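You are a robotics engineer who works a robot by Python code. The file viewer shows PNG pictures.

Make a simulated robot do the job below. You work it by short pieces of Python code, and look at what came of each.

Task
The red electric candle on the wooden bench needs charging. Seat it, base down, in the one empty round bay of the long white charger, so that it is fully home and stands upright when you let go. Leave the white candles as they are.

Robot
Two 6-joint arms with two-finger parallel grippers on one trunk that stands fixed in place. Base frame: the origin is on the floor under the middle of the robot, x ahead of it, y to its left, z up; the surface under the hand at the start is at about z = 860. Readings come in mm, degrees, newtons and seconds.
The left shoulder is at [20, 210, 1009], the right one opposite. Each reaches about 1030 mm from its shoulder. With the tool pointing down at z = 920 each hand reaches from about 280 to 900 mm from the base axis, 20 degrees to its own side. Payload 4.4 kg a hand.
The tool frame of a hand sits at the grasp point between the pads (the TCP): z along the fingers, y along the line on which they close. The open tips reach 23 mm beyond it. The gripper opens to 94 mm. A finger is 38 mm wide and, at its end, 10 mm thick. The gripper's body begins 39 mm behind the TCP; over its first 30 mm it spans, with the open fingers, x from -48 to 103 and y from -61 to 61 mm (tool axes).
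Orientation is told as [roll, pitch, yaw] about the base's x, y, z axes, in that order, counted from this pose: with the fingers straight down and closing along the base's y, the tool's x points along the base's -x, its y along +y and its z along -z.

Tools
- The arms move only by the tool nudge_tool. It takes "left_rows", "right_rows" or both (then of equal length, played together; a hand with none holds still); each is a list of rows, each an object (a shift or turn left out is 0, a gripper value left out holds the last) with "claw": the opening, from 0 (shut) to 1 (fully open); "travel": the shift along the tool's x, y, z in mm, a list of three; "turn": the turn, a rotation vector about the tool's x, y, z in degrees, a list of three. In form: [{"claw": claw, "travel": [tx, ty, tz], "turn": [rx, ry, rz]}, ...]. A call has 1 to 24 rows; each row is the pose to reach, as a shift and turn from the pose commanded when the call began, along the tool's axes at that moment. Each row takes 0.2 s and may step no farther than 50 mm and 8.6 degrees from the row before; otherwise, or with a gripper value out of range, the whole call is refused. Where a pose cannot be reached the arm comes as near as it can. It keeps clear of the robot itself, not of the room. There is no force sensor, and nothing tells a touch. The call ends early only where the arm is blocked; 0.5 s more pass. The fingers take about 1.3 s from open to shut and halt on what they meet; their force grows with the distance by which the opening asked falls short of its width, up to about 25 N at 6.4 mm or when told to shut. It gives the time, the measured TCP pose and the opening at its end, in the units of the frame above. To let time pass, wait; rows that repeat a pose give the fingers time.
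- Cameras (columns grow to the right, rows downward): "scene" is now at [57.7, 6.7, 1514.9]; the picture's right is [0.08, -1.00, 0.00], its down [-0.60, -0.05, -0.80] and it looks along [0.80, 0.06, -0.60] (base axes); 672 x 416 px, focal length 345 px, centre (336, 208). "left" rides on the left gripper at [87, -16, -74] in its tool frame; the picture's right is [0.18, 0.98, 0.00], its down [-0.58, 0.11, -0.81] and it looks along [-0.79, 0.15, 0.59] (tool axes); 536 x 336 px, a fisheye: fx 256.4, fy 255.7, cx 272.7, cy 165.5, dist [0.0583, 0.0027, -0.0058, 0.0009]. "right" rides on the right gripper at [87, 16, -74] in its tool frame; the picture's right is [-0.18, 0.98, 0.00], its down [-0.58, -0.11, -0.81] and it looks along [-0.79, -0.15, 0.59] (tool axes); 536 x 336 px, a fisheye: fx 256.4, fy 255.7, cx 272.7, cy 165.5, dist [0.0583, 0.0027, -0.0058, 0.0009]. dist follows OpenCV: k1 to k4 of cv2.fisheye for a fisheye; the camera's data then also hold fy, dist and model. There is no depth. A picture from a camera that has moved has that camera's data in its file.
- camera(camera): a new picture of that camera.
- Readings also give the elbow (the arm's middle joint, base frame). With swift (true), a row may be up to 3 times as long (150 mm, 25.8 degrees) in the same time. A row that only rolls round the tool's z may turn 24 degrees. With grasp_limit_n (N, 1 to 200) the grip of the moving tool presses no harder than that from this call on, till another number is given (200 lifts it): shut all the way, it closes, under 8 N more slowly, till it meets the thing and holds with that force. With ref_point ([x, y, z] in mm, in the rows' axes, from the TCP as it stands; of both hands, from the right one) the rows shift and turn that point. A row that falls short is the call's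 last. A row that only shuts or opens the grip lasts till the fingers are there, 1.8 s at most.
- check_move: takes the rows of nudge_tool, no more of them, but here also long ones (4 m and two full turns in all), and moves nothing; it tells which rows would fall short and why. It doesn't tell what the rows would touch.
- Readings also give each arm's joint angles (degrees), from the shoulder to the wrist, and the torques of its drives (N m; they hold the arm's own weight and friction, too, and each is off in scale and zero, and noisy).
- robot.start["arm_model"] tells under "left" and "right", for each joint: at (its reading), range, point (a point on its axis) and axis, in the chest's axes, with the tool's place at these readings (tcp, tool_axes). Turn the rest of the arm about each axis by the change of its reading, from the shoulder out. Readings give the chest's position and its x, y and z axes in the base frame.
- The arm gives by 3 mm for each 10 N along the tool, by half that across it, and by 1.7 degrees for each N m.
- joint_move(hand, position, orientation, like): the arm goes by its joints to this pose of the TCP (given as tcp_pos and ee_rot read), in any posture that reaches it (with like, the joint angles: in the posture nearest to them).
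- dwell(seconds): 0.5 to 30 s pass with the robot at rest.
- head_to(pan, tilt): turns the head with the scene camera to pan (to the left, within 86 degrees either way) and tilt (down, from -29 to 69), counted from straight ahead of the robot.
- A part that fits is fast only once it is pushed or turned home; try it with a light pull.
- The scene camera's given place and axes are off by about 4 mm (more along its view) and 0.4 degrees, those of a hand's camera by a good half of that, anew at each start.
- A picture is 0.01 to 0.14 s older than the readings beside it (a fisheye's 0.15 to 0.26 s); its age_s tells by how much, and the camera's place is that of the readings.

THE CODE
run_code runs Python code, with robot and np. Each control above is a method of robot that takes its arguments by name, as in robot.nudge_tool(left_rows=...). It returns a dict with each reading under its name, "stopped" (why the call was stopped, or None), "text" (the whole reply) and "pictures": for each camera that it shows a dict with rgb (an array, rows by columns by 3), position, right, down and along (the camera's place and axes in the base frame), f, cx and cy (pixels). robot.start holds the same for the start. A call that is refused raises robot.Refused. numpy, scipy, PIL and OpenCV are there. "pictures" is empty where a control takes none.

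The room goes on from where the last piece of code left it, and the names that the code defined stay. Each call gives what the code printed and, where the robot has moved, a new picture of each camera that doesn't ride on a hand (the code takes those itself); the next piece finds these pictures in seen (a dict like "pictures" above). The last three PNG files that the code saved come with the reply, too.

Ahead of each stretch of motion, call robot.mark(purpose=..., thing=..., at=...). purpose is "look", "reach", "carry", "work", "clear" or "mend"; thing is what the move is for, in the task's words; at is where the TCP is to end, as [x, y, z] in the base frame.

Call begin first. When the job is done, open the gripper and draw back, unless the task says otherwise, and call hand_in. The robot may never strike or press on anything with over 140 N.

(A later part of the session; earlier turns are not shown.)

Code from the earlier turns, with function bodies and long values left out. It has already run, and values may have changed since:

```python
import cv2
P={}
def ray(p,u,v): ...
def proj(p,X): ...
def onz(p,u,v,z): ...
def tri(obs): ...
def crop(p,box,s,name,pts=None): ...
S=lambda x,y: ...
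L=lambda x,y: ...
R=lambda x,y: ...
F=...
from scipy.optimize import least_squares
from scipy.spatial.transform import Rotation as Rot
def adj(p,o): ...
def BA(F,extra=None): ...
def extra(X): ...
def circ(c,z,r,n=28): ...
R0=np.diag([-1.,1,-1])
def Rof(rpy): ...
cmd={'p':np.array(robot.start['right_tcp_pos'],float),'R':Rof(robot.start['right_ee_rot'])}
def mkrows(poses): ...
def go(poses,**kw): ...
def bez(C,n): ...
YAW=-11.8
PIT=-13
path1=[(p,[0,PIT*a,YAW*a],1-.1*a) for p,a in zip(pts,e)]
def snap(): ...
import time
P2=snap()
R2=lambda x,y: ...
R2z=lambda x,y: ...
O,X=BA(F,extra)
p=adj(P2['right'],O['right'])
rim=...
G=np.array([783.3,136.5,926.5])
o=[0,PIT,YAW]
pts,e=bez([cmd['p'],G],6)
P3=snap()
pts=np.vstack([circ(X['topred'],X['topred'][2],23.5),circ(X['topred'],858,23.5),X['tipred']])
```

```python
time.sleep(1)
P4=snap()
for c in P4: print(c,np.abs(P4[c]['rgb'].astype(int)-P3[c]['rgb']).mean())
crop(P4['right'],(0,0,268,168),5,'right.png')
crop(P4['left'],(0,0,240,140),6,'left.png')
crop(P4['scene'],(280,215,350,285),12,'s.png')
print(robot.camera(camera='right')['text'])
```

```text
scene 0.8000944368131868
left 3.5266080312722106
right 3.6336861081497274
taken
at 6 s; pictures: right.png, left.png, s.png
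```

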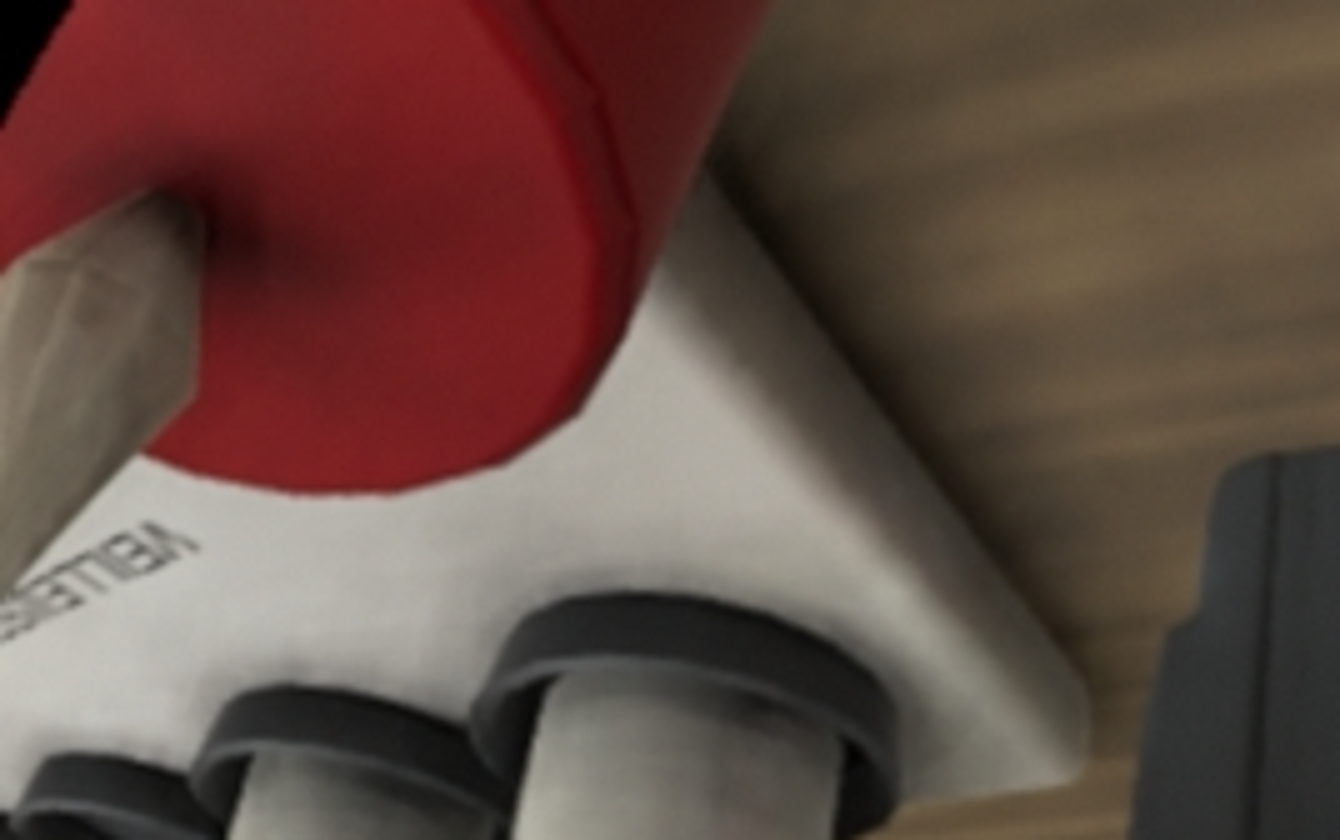

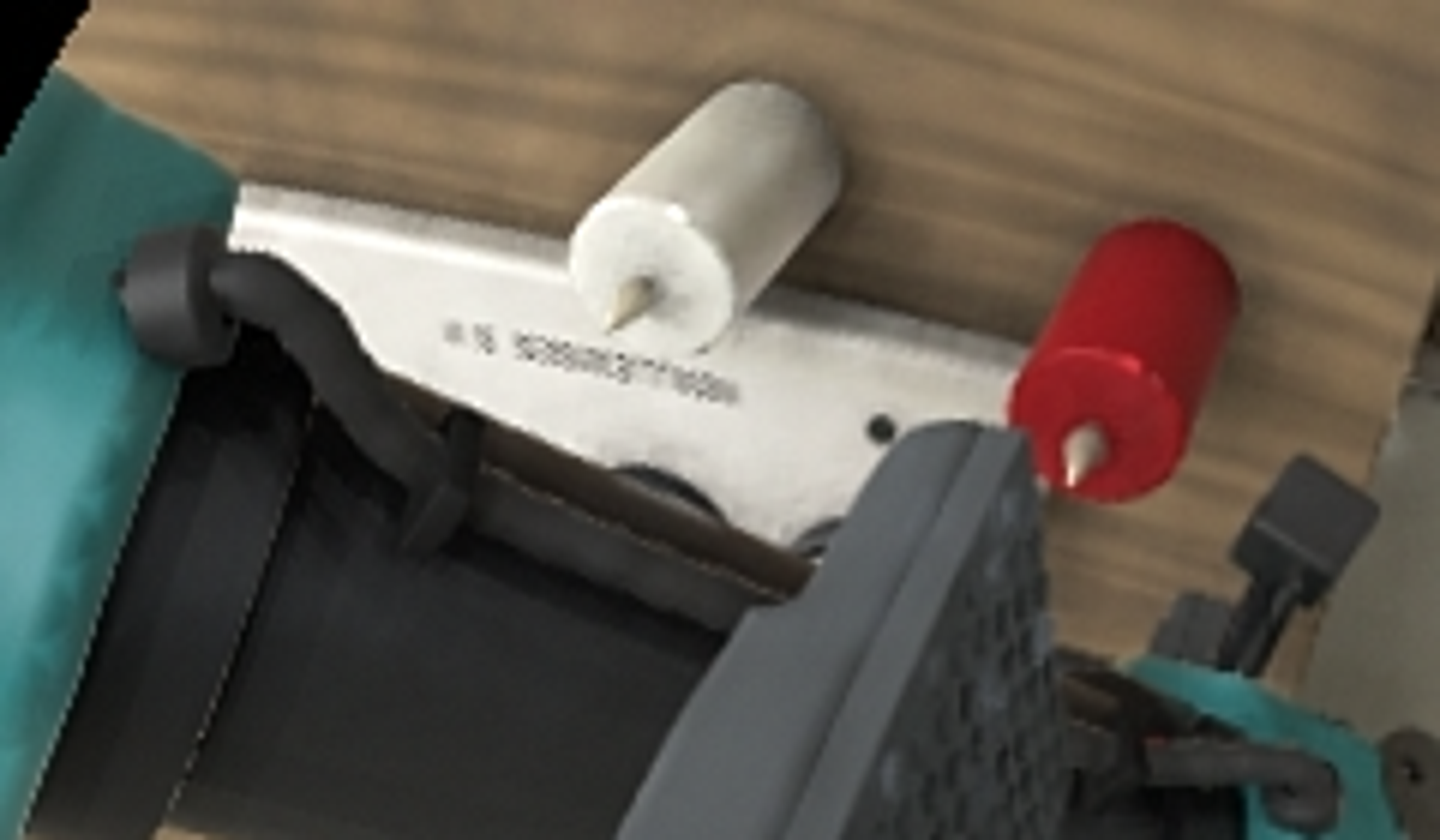

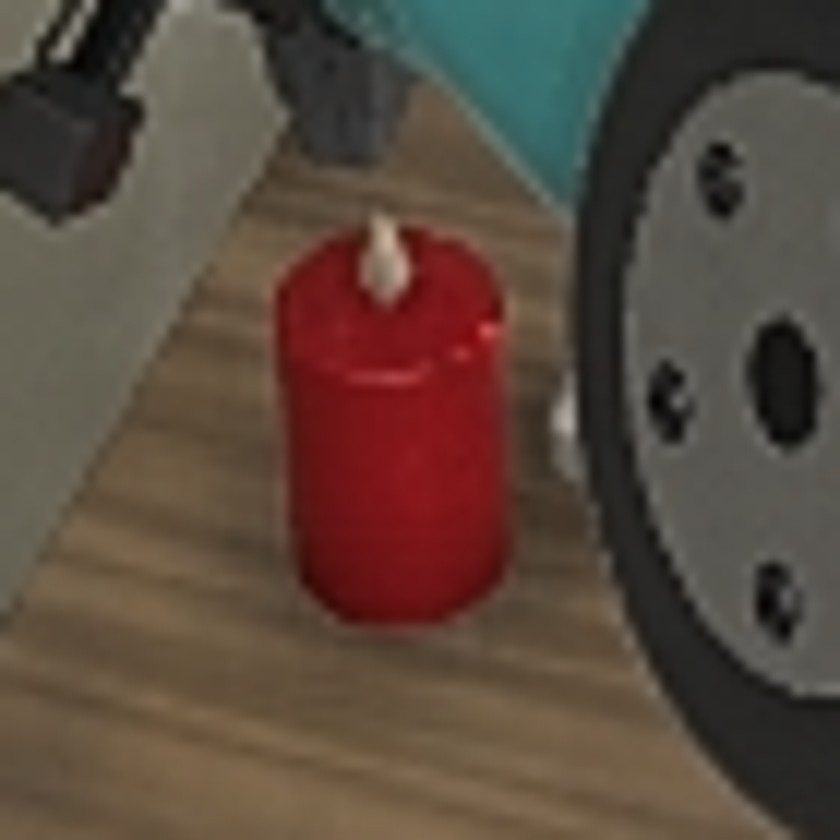

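```python
A={c:adj(P4[c],O[c]) for c in P4}
print('top',tri([(A['scene'],280+388/12-.5,215+303/12-.5),(A['left'],1100/6-.5,425/6-.5),(A['right'],178/5-.5,210/5-.5)]))
print('tip',onz(A['scene'],280+381/12-.5,215+210/12-.5,960.4),onz(A['left'],1072/6-.5,488/6-.5,960.4))
print('top',onz(A['scene'],280+388/12-.5,215+303/12-.5,933.6),onz(A['left'],1100/6-.5,425/6-.5,933.6))
rim=[(145,455),(300,493),(400,490),(505,463),(578,412),(628,325),(636,225),(600,95),(525,0)]
for z in [931,932,933,934]:
    W=np.array([onz(A['right'],x/5-.5,y/5-.5,z)[:2] for x,y in rim])
    s=least_squares(lambda a:np.linalg.norm(W-a[:2],axis=1)-a[2],[700,120,23]);print(z,s.x.round(1),s.fun.std().round(2))
print(A['right']['position'])
```

```text
top (array([687.8, 114.8, 936.2]), [array([-0.3, -0.4]), array([-0.9, -0.3]), array([ 2.1, -3.8])])
tip [688.00261789 114.51517472 960.4       ] [690.81665304 115.03157566 960.4       ]
top [689.30317944 114.3996305  933.6       ] [689.89047766 115.36687477 933.6       ]
931 [687.8 107.1  26.7] 0.29
932 [687.7 108.4  26.2] 0.29
933 [687.6 109.7  25.7] 0.28
934 [687.5 111.   25.1] 0.27
[684.16884674 173.25211408 981.3877143 ]
at 6 s; pictures: none, as the robot has not moved
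```

```python
G=np.array([689,114.5,927.]); pre=G+[0,0,65]
pts,e=bez([cmd['p'],[772,139,1020],[689,114.5,1045],pre],9)
path=[(p,[0,PIT*(1-a),YAW],.9) for p,a in zip(pts,e)]
print(np.array(pts).round(0))
o=[0,0,YAW]
t=robot.check_move(right_rows=mkrows(path+[(G,o,None),([689,114.5,1010],o,None),([700,0,1075],o,None),([765,-140,1050],o,None),([765,-140,950],o,None)]))['text'];print(t)
if 'every row' in t:
    robot.mark(purpose='mend',thing='red electric candle',at=[float(a) for a in G])
    r=go(path); time.sleep(.3)
    P5=snap()
    pts=np.vstack([circ(G,933.6,23.5),circ(G,858,23.5),[G[0],G[1],960.4]])
    crop(adj(P5['right'],O['right']),(0,0,536,336),2,'right.png',pts)
    crop(adj(P5['left'],O['left']),(0,0,536,336),2,'left.png',pts)
    crop(adj(P5['right'],O['right']),(160,0,400,140),6,'s.png',pts)
```

```text
[[ 782.  137.  937.]
 [ 778.  136.  953.]
 [ 770.  135.  973.]
 [ 757.  133.  993.]
 [ 740.  128. 1009.]
 [ 719.  123. 1019.]
 [ 699.  117. 1016.]
 [ 690.  115. 1002.]
 [ 689.  114.  992.]]
every row is in reach
{'stopped': None, 't': 8.1, 'right_tcp_pos': [687.6, 112.7, 991.9], 'right_ee_rot': [0.0, -0.2, -11.8], 'right_grip_width': 84.2, 'right_joint torques': [-12.83, -36.2, 1.19, -10.44, -1.1, 0.49, -0.13]}
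at 8 s; pictures: scene, right.png, left.png, s.png
```

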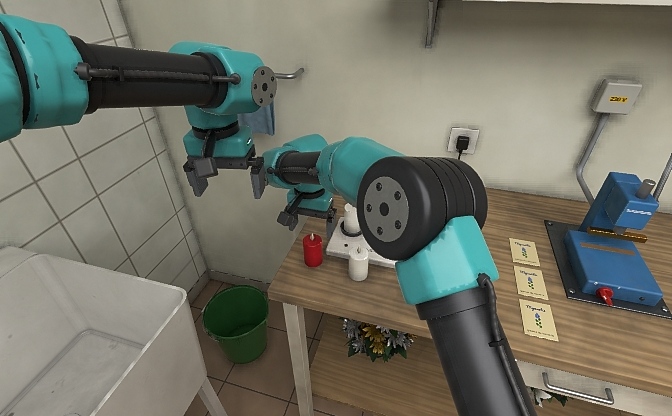

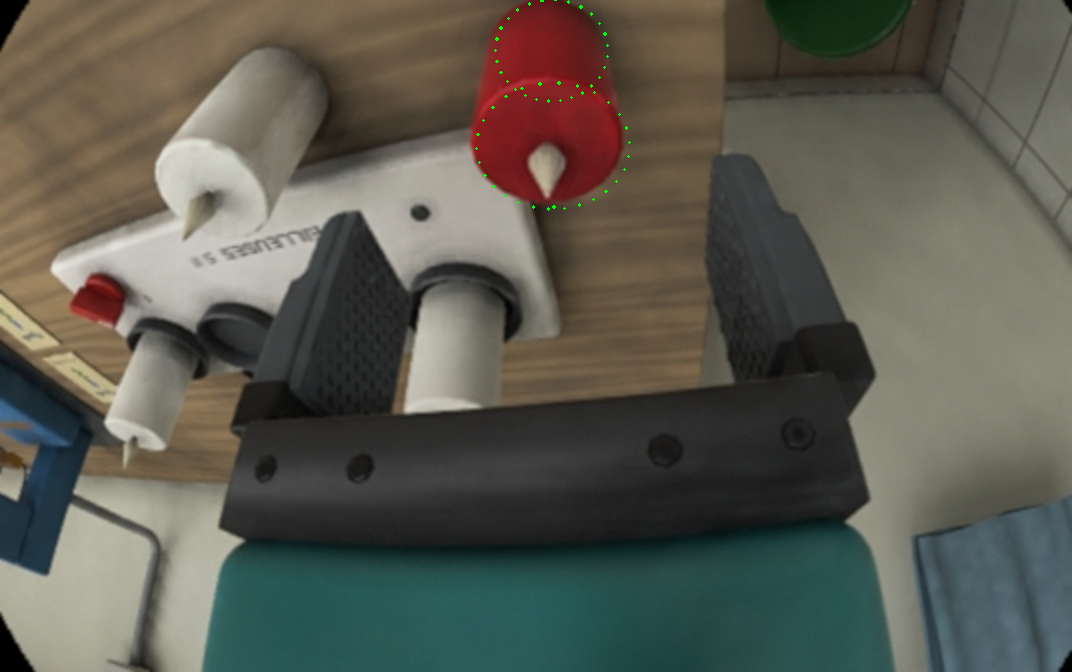

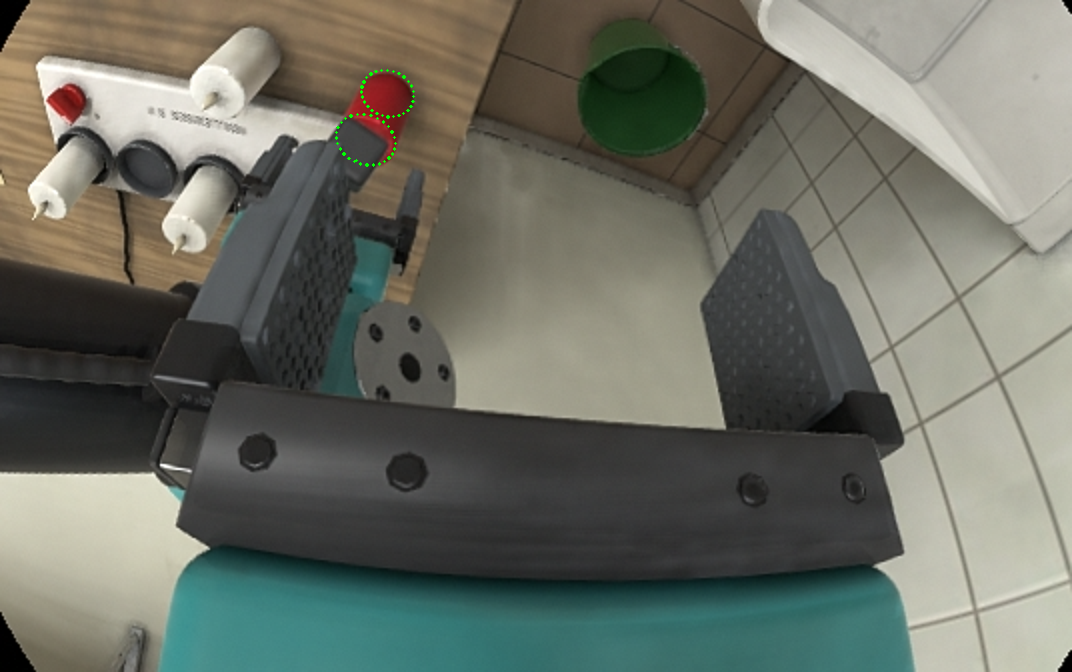

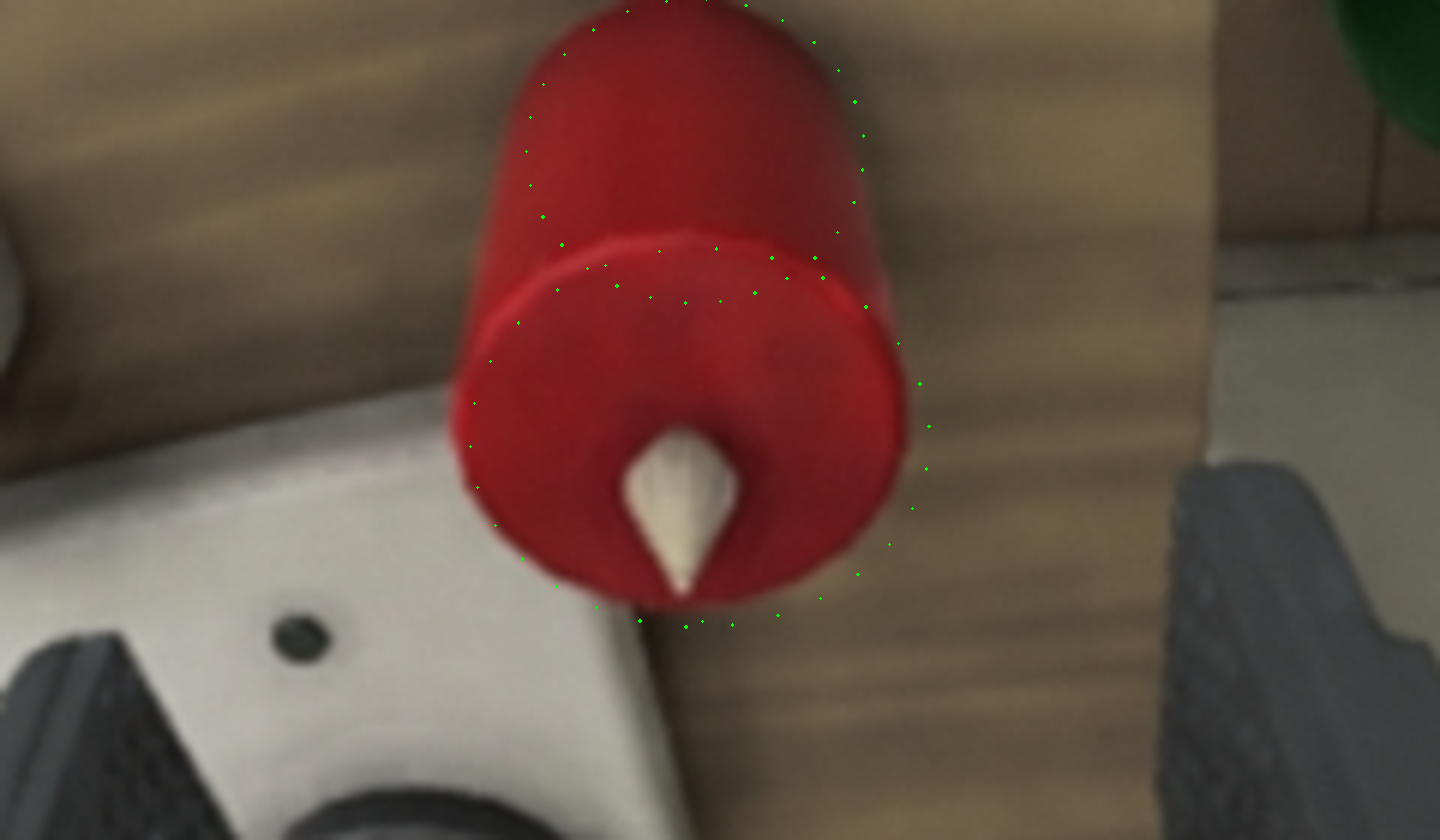

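```python
rr=robot.camera(camera='right'); print({k:v for k,v in rr.items() if k!='pictures'})
p6=rr['pictures']['right']; p6['name']='right'
print(P5['right']['position'],p6['position'],p6['along'])
# tool pose from camera pose
def tool_from_cam(p,ref=P['right'],tp=np.array(robot.start['right_tcp_pos']),tR=Rof(robot.start['right_ee_rot'])):
    B0=np.stack([ref['right'],ref['down'],ref['along']],1);B=np.stack([p['right'],p['down'],p['along']],1)
    D=B@np.linalg.inv(B0)
    return p['position']+D@(tp-ref['position']), Rot.from_matrix(D@tR@R0.T).as_euler('xyz',degrees=True)
print(tool_from_cam(p6),tool_from_cam(P5['right']),tool_from_cam(P4['right']))
pts=np.vstack([circ(G,933.6,23.5),circ(G,858,23.5),[G[0],G[1],960.4]])
crop(adj(p6,O['right']),(160,0,400,140),6,'s.png',pts)
crop(p6,(0,0,268,240),5,'right.png')
```

```text
{'stopped': None, 'text': 'taken', 'taken': ''}
[ 607.6  146.7 1065.4] [ 607.6  146.7 1065.4] [ 0.7481 -0.3085 -0.5875]
(array([689.40311499, 113.72265338, 992.42107639]), array([ -0.15457594,  -0.403404  , -11.78193518])) (array([689.40311499, 113.72265338, 992.42107639]), array([ -0.15457594,  -0.403404  , -11.78193518])) (array([783.03386171, 136.51729829, 927.90925248]), array([ -0.28581713, -13.1490256 , -11.77932223]))
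at 8 s; pictures: s.png, right.png
```

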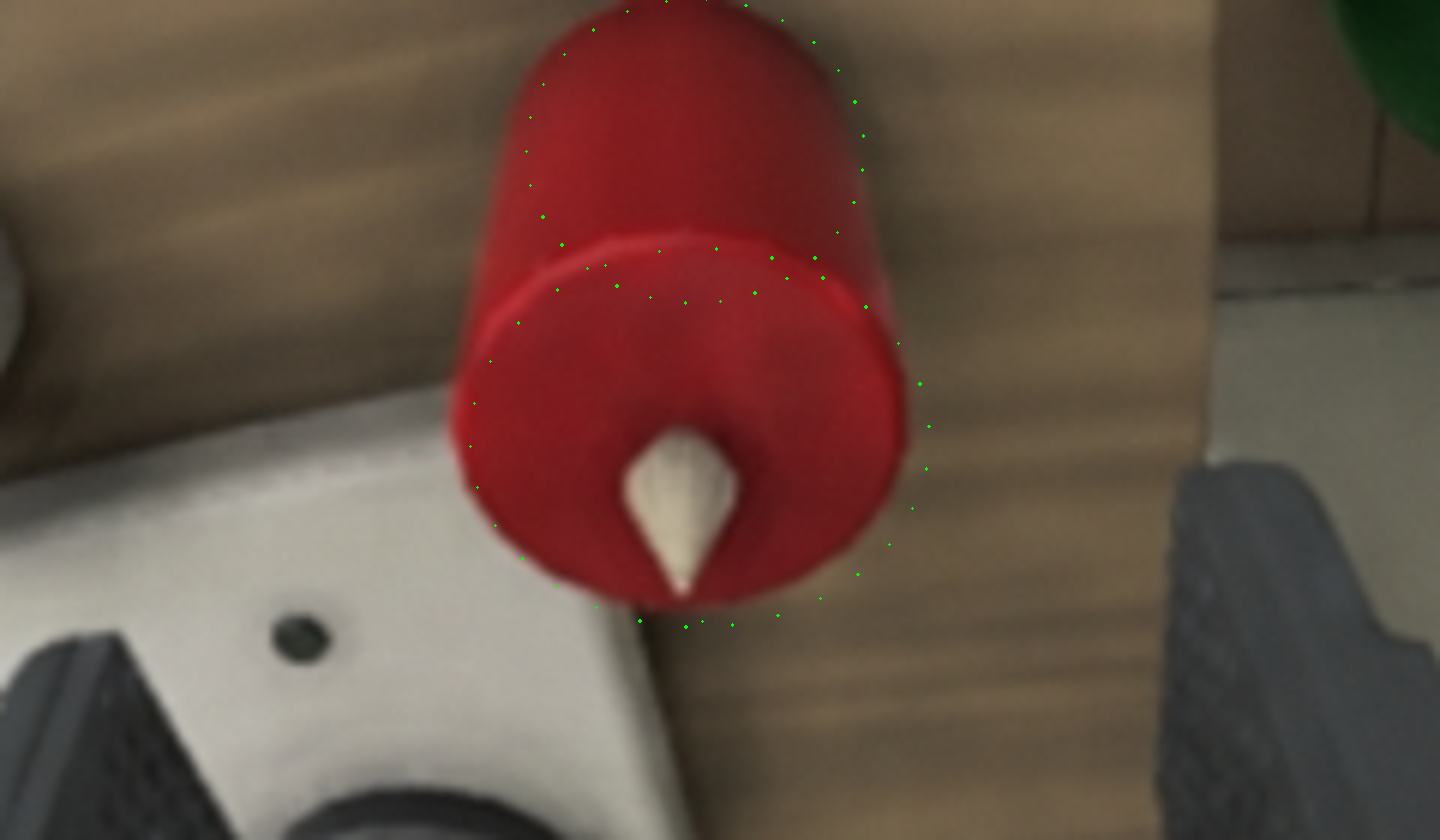

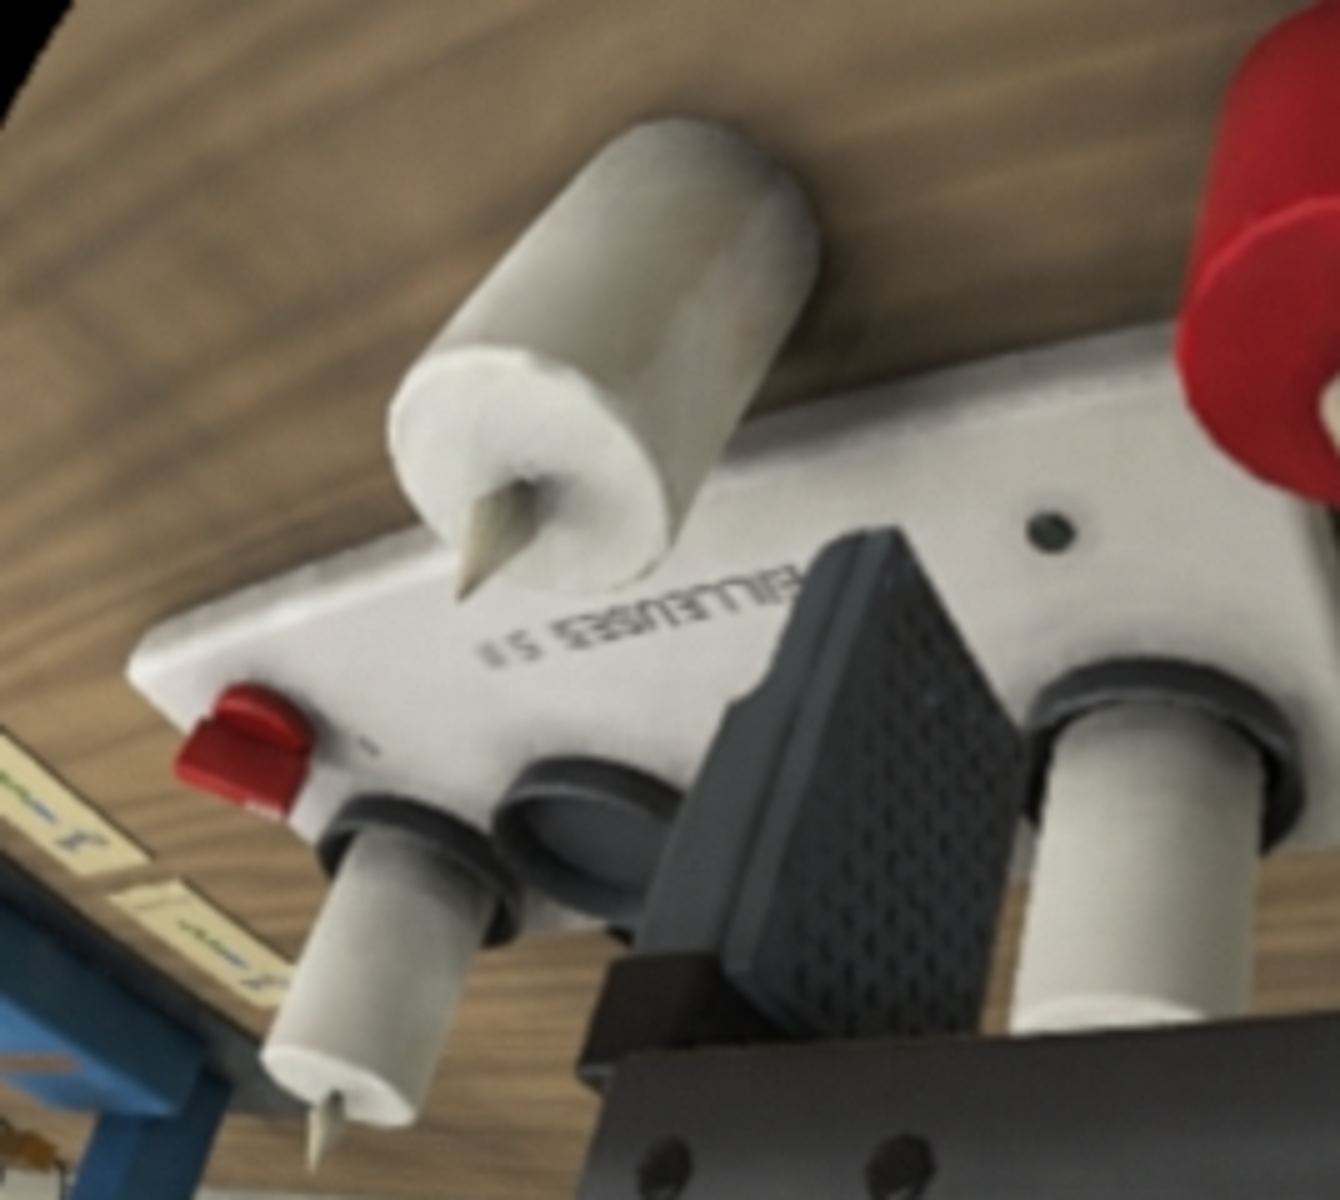

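```python
p=adj(p6,O['right'])
rim=[(450,420),(475,505),(560,580),(680,610),(790,585),(870,520),(908,420),(880,325),(800,255),(690,230),(570,255),(485,325)]
W=np.array([onz(p,160+x/6-.5,y/6-.5,933.3)[:2] for x,y in rim])
s=least_squares(lambda a:np.linalg.norm(W-a[:2],axis=1)-a[2],[700,120,23]);print(s.x.round(1),s.fun.std().round(2))
G=np.array([s.x[0]+.5,s.x[1]+.7,926.5]); o=[0,0,YAW]
robot.mark(purpose='reach',thing='red electric candle',at=[float(a) for a in G])
pts,e=bez([cmd['p'],G+[0,0,35],G],6)
r=go([(q,o,.9-.17*a) for q,a in zip(pts,e)])
p7=robot.camera(camera='right')['pictures']['right']
def redmask(im):
    im=im.astype(float); return (im[...,0]>2.2*im[...,1])&(im[...,0]>50)
u,v=proj(adj(p7,O['right']),[G[0]-18,G[1]+4,915])[0].astype(int)
frac=redmask(p7['rgb'])[v-15:v+15,u-25:u+25].mean(); print(frac)
crop(p7,(0,0,536,336),2,'s.png')
if frac>.9:
    r=go([(G,o,0)]); time.sleep(.3)
P8=snap()
pts=np.vstack([circ(G,933.3,23.5),circ(G,858,23.5),[G[0],G[1],960.4]])
crop(adj(P8['right'],O['right']),(0,0,536,336),2,'right.png',pts)
```

```text
[686.2 113.4  23.2] 0.19
{'stopped': None, 't': 10.1, 'right_tcp_pos': [687.7, 112.8, 927.5], 'right_ee_rot': [0.0, 0.1, -11.9], 'right_grip_width': 69.1, 'right_joint torques': [-13.19, -36.61, 1.45, -9.46, -1.16, 0.33, -0.07]}
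1.0
{'stopped': None, 't': 11.1, 'right_tcp_pos': [687.7, 112.7, 927.5], 'right_ee_rot': [0.0, 0.1, -11.9], 'right_grip_width': 46.5, 'right_joint torques': [-13.16, -36.78, 1.19, -9.78, -1.04, 0.4, -0.09]}
at 11 s; pictures: scene, s.png, right.png
```

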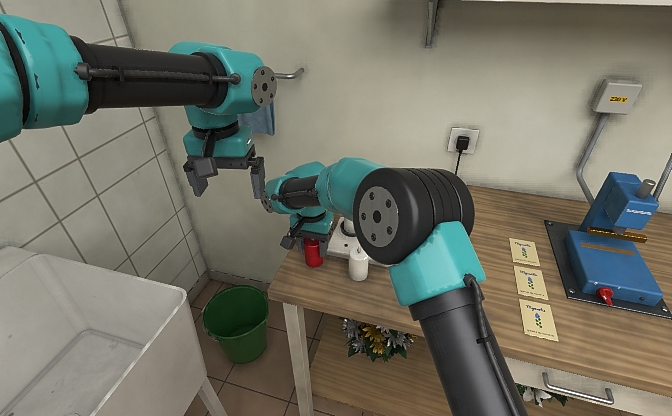

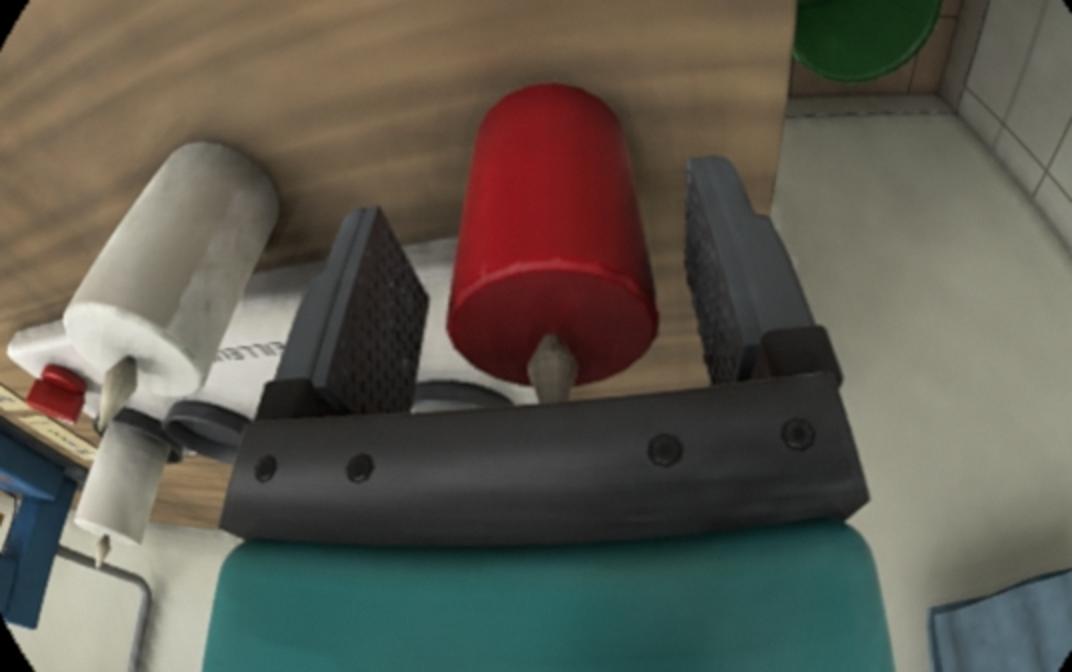

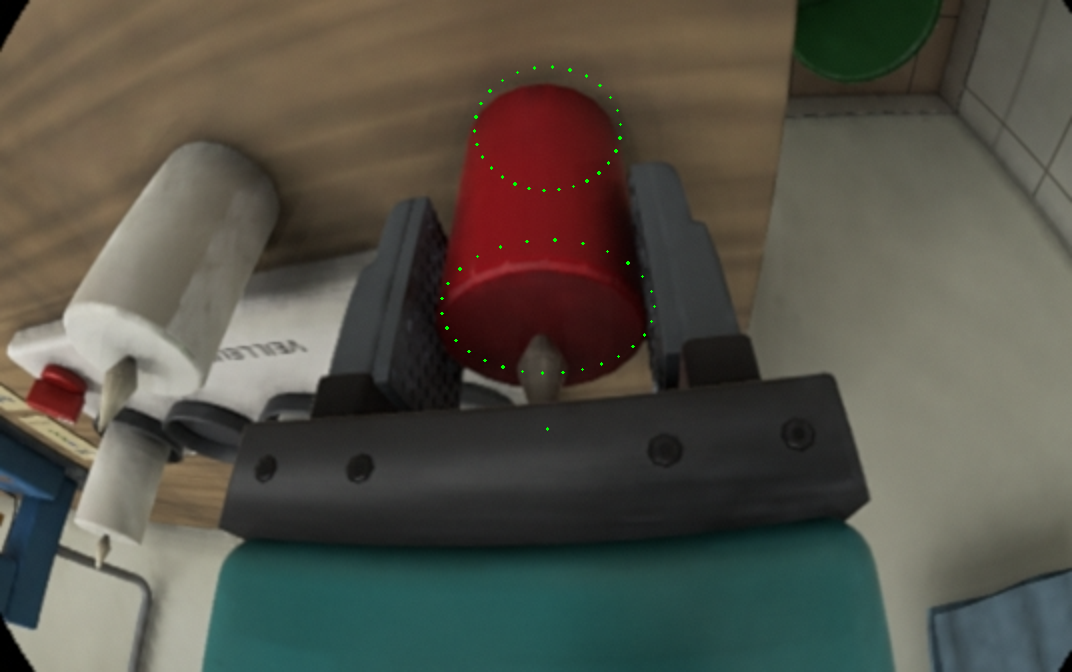

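```python
def rays(p,UV): 
    D=np.array([ray(p,u,v) for u,v in UV]); return D/np.linalg.norm(D,axis=1)[:,None]
def edge(p,box,keep=None,step=12):
    im=cv2.resize(p['rgb'][box[1]:box[3],box[0]:box[2]].astype(np.float32),None,fx=4,fy=4,interpolation=cv2.INTER_CUBIC)
    m=((im[...,0]-im[...,1])/(im[...,0]+im[...,1]+5)>.33).astype(np.uint8)
    cs,_=cv2.findContours(m,cv2.RETR_EXTERNAL,cv2.CHAIN_APPROX_NONE); c=max(cs,key=cv2.contourArea)[::step,0].astype(float)
    c=(c+.5)/4-.5+box[:2]
    c=c[(c[:,0]>box[0]+1)&(c[:,1]>box[1]+1)&(c[:,0]<box[2]-2)&(c[:,1]<box[3]-2)]
    return c if keep is None else c[keep(c)]
def cyl_d(o_,D,c,zb,zt,r,rb=1.5):
    t0=((np.array([c[0],c[1],(zb+zt)/2])-o_)@D.T)
    lo=t0-70;hi=t0+70
    def f(t):
        Y=o_+D*t[:,None]; a=np.hypot(Y[:,0]-c[0],Y[:,1]-c[1])-r+rb; b=np.abs(Y[:,2]-(zb+zt)/2)-(zt-zb)/2+rb
        return np.minimum(np.maximum(a,b),0)+np.hypot(np.maximum(a,0),np.maximum(b,0))-rb
    for i in range(45):
        m1=lo+(hi-lo)*.382;m2=lo+(hi-lo)*.618;k=f(m1)<f(m2);hi=np.where(k,m2,hi);lo=np.where(k,lo,m1)
    return f((lo+hi)/2)
p7['name']='right'
E=[(p6,edge(p6,(220,0,330,115),lambda c:~((abs(c[:,0]-273)<12)&(c[:,1]>60)))),
   (p7,edge(p7,(210,30,340,200),lambda c:~((abs(c[:,0]-276)<20)&(c[:,1]>150)))),
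   (P4['left'],edge(P4['left'],(160,25,215,90),lambda c:~((c[:,0]<184)&(c[:,1]>68)),6)),
   (P4['scene'],edge(P4['scene'],(295,225,326,272),lambda c:~((abs(c[:,0]-311.5)<4)&(c[:,1]<243)),6))]
def Bm(p): return np.stack([p['right'],p['down'],p['along']],1)
EC=[(p,rays(p,c)@Bm(p)) for p,c in E]
def res(x):
    r=[]
    mo=x[5:11]
    for i,(p,Dc) in enumerate(EC):
        d=x[11+6*i:17+6*i]
        q=adj(adj(p,mo if p['name']=='right' else O[p['name']]),d)
        dist=np.linalg.norm(q['position']-[687,113,900])
        r+=list(cyl_d(q['position'],Dc@Bm(q).T,x[:2],x[2],x[3],x[4])/(dist/256*.8))
        r+=list(d/(np.array([.6,.6,.6,.12,.12,.12])*(1 if p['name']=='right' else 1.5)))
    r+=list(mo/np.array([1.8,1.8,2.5,.2,.2,.2]))
    return np.array(r)
s=least_squares(res,np.r_[687,113,858,934,23.5,np.zeros(30)],diff_step=None,loss='soft_l1')
print(s.cost,s.x[:5].round(1),s.x[5:11].round(2),s.x[11:].reshape(4,6).round(2))
print(tool_from_cam(p7),tool_from_cam(P8['right']),p6['position'],p7['position'],p7['along'],p7['age_s'])
```

```text
33.21969825729414 [687.9 115.2 863.2 937.2  22.7] [-0.15  1.26 -3.97  0.25  0.15  0.38] [[ 0.43  2.44  0.09  0.    0.1   0.09]
 [-0.46 -0.75 -0.22  0.06 -0.03 -0.01]
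 [-0.03 -0.32  0.04  0.01  0.03  0.07]
 [-0.1  -0.11  0.05  0.08 -0.07  0.02]]
(array([688.31693333, 114.83207932, 927.0895069 ]), array([-8.33473559e-02,  7.51148998e-03, -1.17741406e+01])) (array([688.31851985, 114.70850577, 927.10013839]), array([-9.15489057e-02, -1.57141571e-03, -1.17834305e+01])) [ 607.6  146.7 1065.4] [ 607.   147.6 1000.7] [ 0.7442 -0.3068 -0.5933] 0.227
at 11 s; pictures: none, as the robot has not moved
```

```python
BAY=np.array([766.3,-140.2]); H=np.array([BAY[0],BAY[1],988.])
C=[cmd['p'],cmd['p']+[0,0,150],[705,40,1110],[745,-140,1100],H+[0,0,85],H]
pts,e=bez(C,16); print(np.array(pts).round(0)); print(np.linalg.norm(np.diff(pts,axis=0),axis=1).max())
fine,_=bez(C,200); fine=np.array(fine)
for k in ['tipfree','tip1','tip2','tip4']:
    dh=np.linalg.norm(fine[:,:2]-X[k][:2],axis=1)-47; dv=fine[:,2]-68-X[k][2]
    print(k,np.maximum(dh,dv).min().round(1))
path=[(q,[0,0,YAW],None) for q in pts]
print(robot.check_move(right_rows=mkrows(path))['text'])
```

```text
[[ 687.  114.  939.]
 [ 687.  113.  957.]
 [ 688.  109.  980.]
 [ 690.  101. 1006.]
 [ 693.   86. 1032.]
 [ 699.   64. 1055.]
 [ 706.   34. 1072.]
 [ 715.    2. 1082.]
 [ 724.  -32. 1086.]
 [ 734.  -65. 1085.]
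 [ 744.  -96. 1078.]
 [ 754. -121. 1063.]
 [ 761. -135. 1041.]
 [ 765. -139. 1019.]
 [ 766. -140. 1001.]
 [ 766. -140.  988.]]
35.386526251024236
tipfree 32.1
tip1 39.3
tip2 14.7
tip4 33.6
every row is in reach
at 11 s; pictures: scene
```

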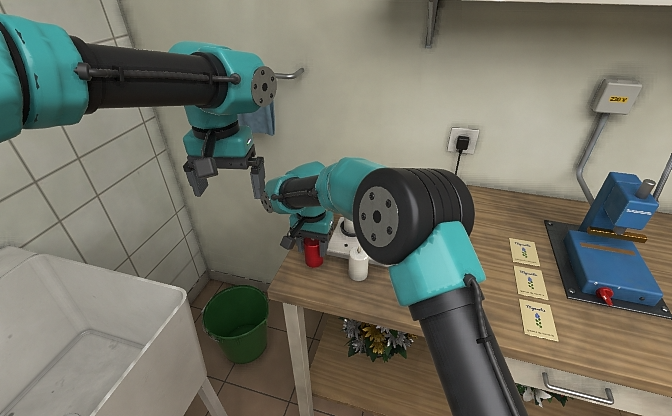

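```python
robot.mark(purpose='carry',thing='red electric candle',at=[766.3,-140.2,952.])
r=go(path); time.sleep(.3)
P9=snap()
pts=np.vstack([circ(BAY,895,34),circ(BAY,895,29),circ(H,988-66,23.3),X['tip2'],X['tip4'],X['led']])
crop(adj(P9['right'],O['right']),(0,0,536,336),2,'right.png',pts)
crop(adj(P9['right'],O['right']),(160,0,400,140),6,'s.png',pts)
crop(adj(P9['left'],O['left']),(0,20,150,150),8,'left.png',pts)
```

```text
{'stopped': None, 't': 14.8, 'right_tcp_pos': [767.7, -140.6, 989.2], 'right_ee_rot': [0.0, 0.1, -11.9], 'right_grip_width': 46.5, 'right_joint torques': [-14.98, -36.55, 1.17, -10.39, -1.11, 0.44, -0.14]}
at 15 s; pictures: scene, right.png, s.png, left.png
```

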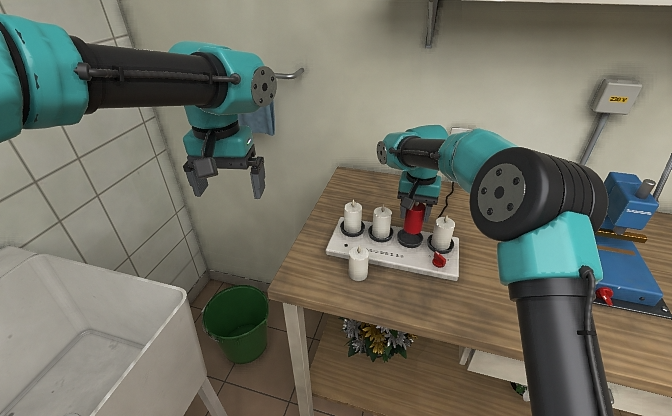

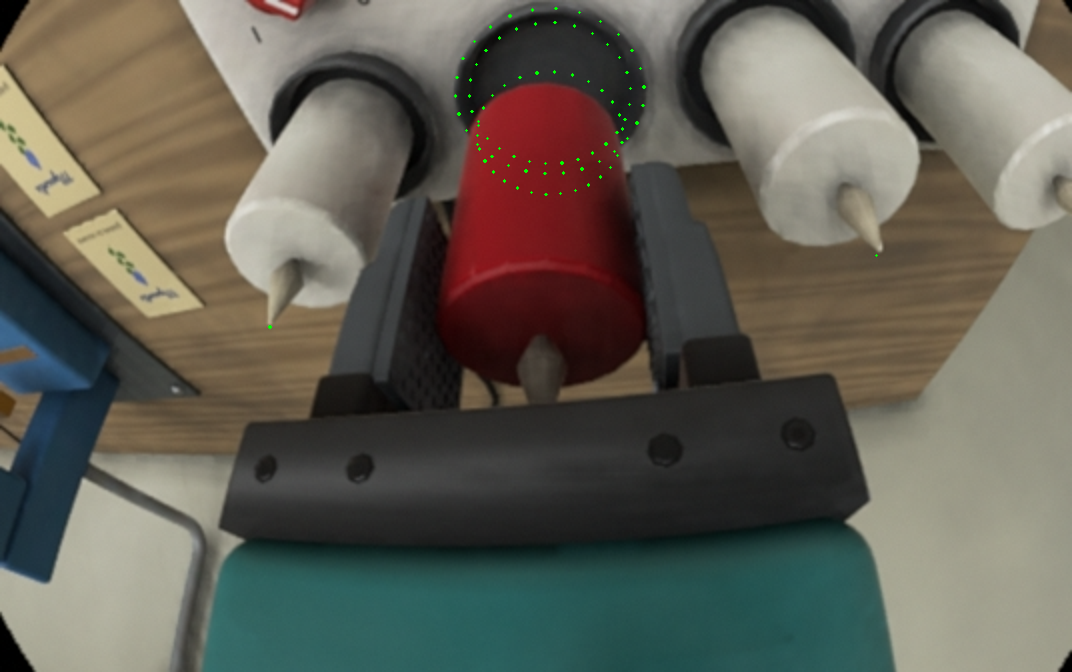

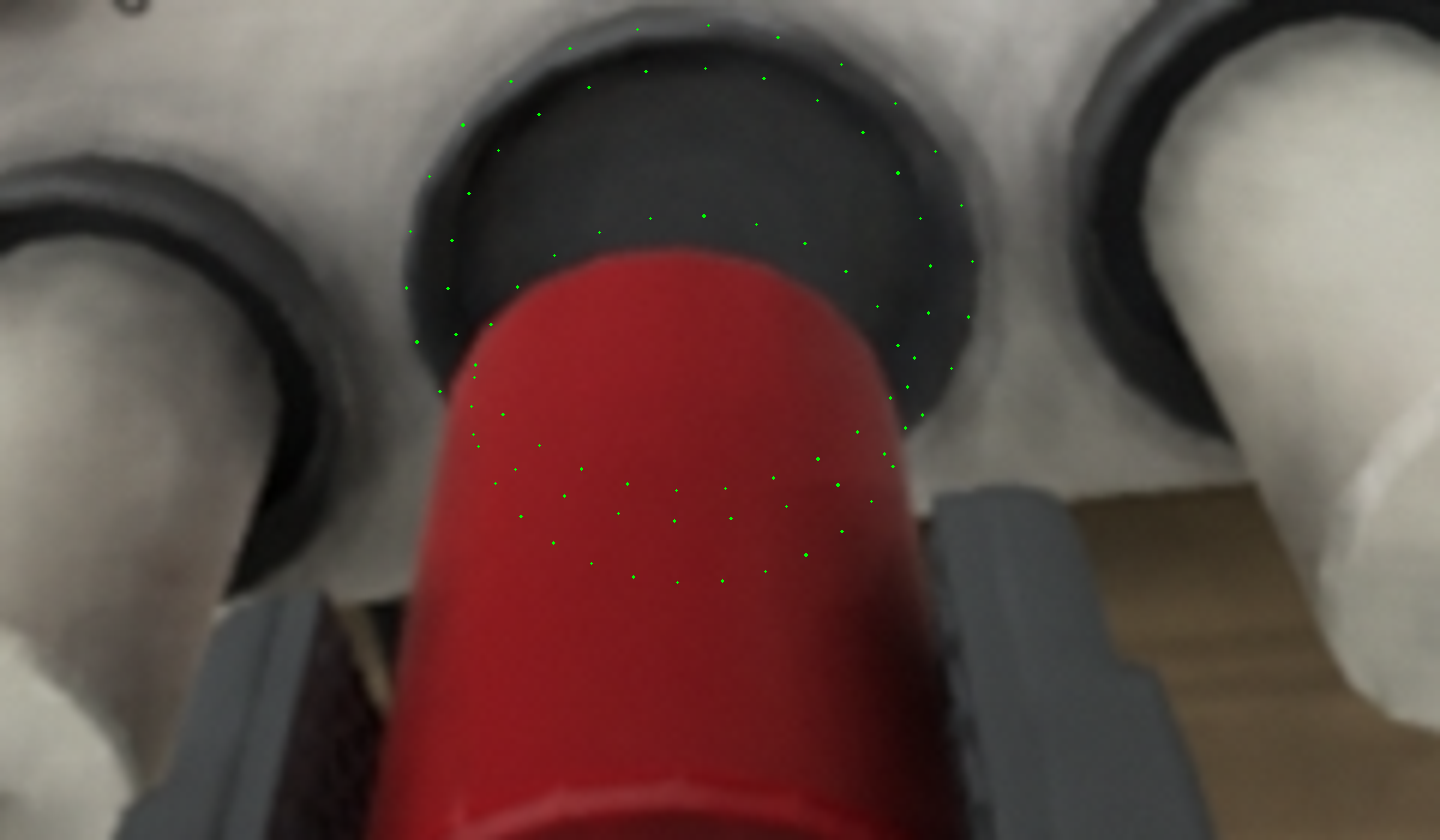

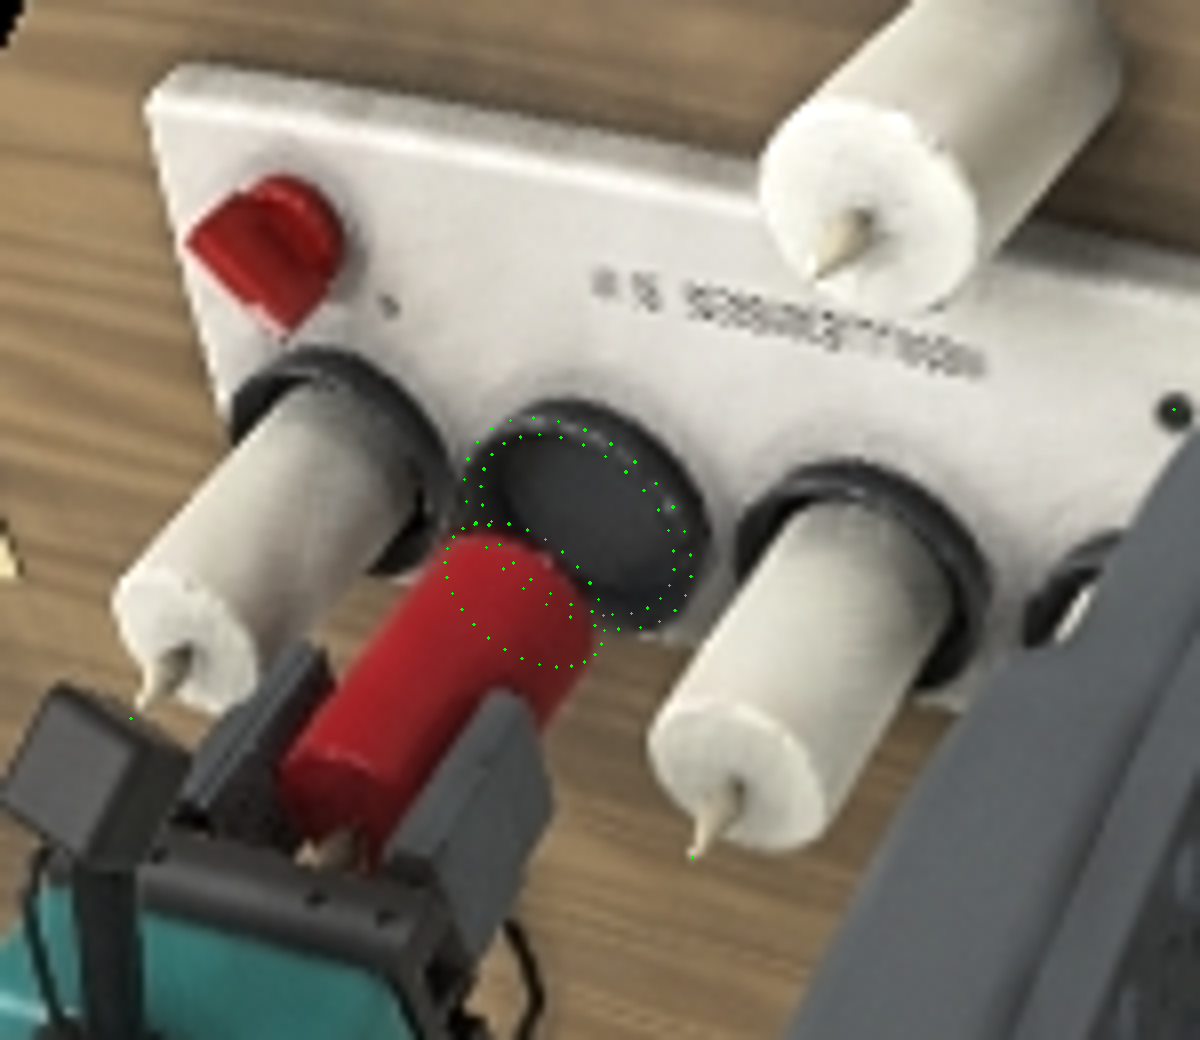

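```python
def cv_(pts,s,x0,y0): return np.array(pts)/s-.5+[x0,y0]
ringR=cv_([(406,270),(415,345),(440,395),(425,180),(470,110),(560,40),(690,8),(800,30),(890,90),(950,170),(980,260),(965,345),(915,425)],6,160,0)
ringL=cv_([(460,500),(470,455),(510,412),(570,398),(630,420),(680,470),(710,530),(700,590),(660,630)],8,0,20)
ringS=cv_([(763,403),(785,368),(840,352),(895,370),(919,410),(895,450),(840,466),(785,447)],6,270,170)
ringR0=cv_([(409,215),(440,135),(530,88),(610,115),(648,190),(610,275),(515,316),(440,290)],5,266,0)
cR=edge(P9['right'],(210,30,340,200),lambda c:(c[:,1]<125)|((c[:,1]>178)&(abs(c[:,0]-271)>18)))
cL=edge(P9['left'],(30,80,82,135),lambda c:(c[:,1]<105),5)
cS=edge(P9['scene'],(398,198,430,240),lambda c:(c[:,1]>222),4)
views=[P9['right'],P9['left'],P9['scene'],P['right']]
dc=lambda p,c:rays(p,c)@Bm(p)
obs=[(0,0,dc(views[0],cR)),(1,0,dc(views[1],cL)),(2,0,dc(views[2],cS)),(0,1,dc(views[0],ringR)),(1,1,dc(views[1],ringL)),(2,1,dc(views[2],ringS)),(3,1,dc(views[3],ringR0))]
print([len(o_[2]) for o_ in obs])
def res(x):
    r=[]; V=[adj(adj(v,O[v['name']]),x[10+6*i:16+6*i]) for i,v in enumerate(views)]
    for i,k,D in obs:
        q=V[i];m=x[5*k:5*k+5]; dist=np.linalg.norm(q['position']-[766,-140,910])
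        r+=list(cyl_d(q['position'],D@Bm(q).T,m[:2],m[2],m[3],m[4],1.5)/(dist/q['f']*.7))
    r+=list((x[10:].reshape(4,6)/np.array([1.2,1.2,1.5,.15,.15,.15])).ravel())
    r+=[(x[4]-23.2)/.3,(x[3]-x[2]-75)/1.5]
    return np.array(r)
s=least_squares(res,np.r_[767,-140,922,997,23.3,766,-140,882,894,34,np.zeros(24)],loss='soft_l1')
print(s.cost,'candle',s.x[:5].round(1),'ring',s.x[5:10].round(1)); print(s.x[10:].reshape(4,6).round(2))
fit9=s.x
p=adj(adj(P9['right'],O['right']),s.x[10:16])
crop(p,(100,0,470,210),4,'s.png',np.vstack([circ(s.x,s.x[2],s.x[4]),circ(s.x,s.x[3],s.x[4]),circ(s.x[5:],s.x[8],s.x[9]),circ(X['top2'],X['top2'][2],23.2),circ(X['top4'],X['top4'][2],23.2)]))
crop(P9['scene'],(360,170,470,280),9,'left.png')
```

```text
[87, 42, 36, 13, 9, 8, 8]
31.66926229014529 candle [ 767.  -143.1  923.   998.7   22.9] ring [ 766.9 -140.1  886.4  895.6   34.3]
[[ 0.1  -0.42  0.1   0.02  0.04  0.04]
 [-0.19  0.   -0.17  0.   -0.03 -0.  ]
 [ 0.04 -0.33 -0.    0.12 -0.03 -0.01]
 [-0.01 -0.01 -0.46  0.01  0.01  0.01]]
at 15 s; pictures: s.png, left.png
```

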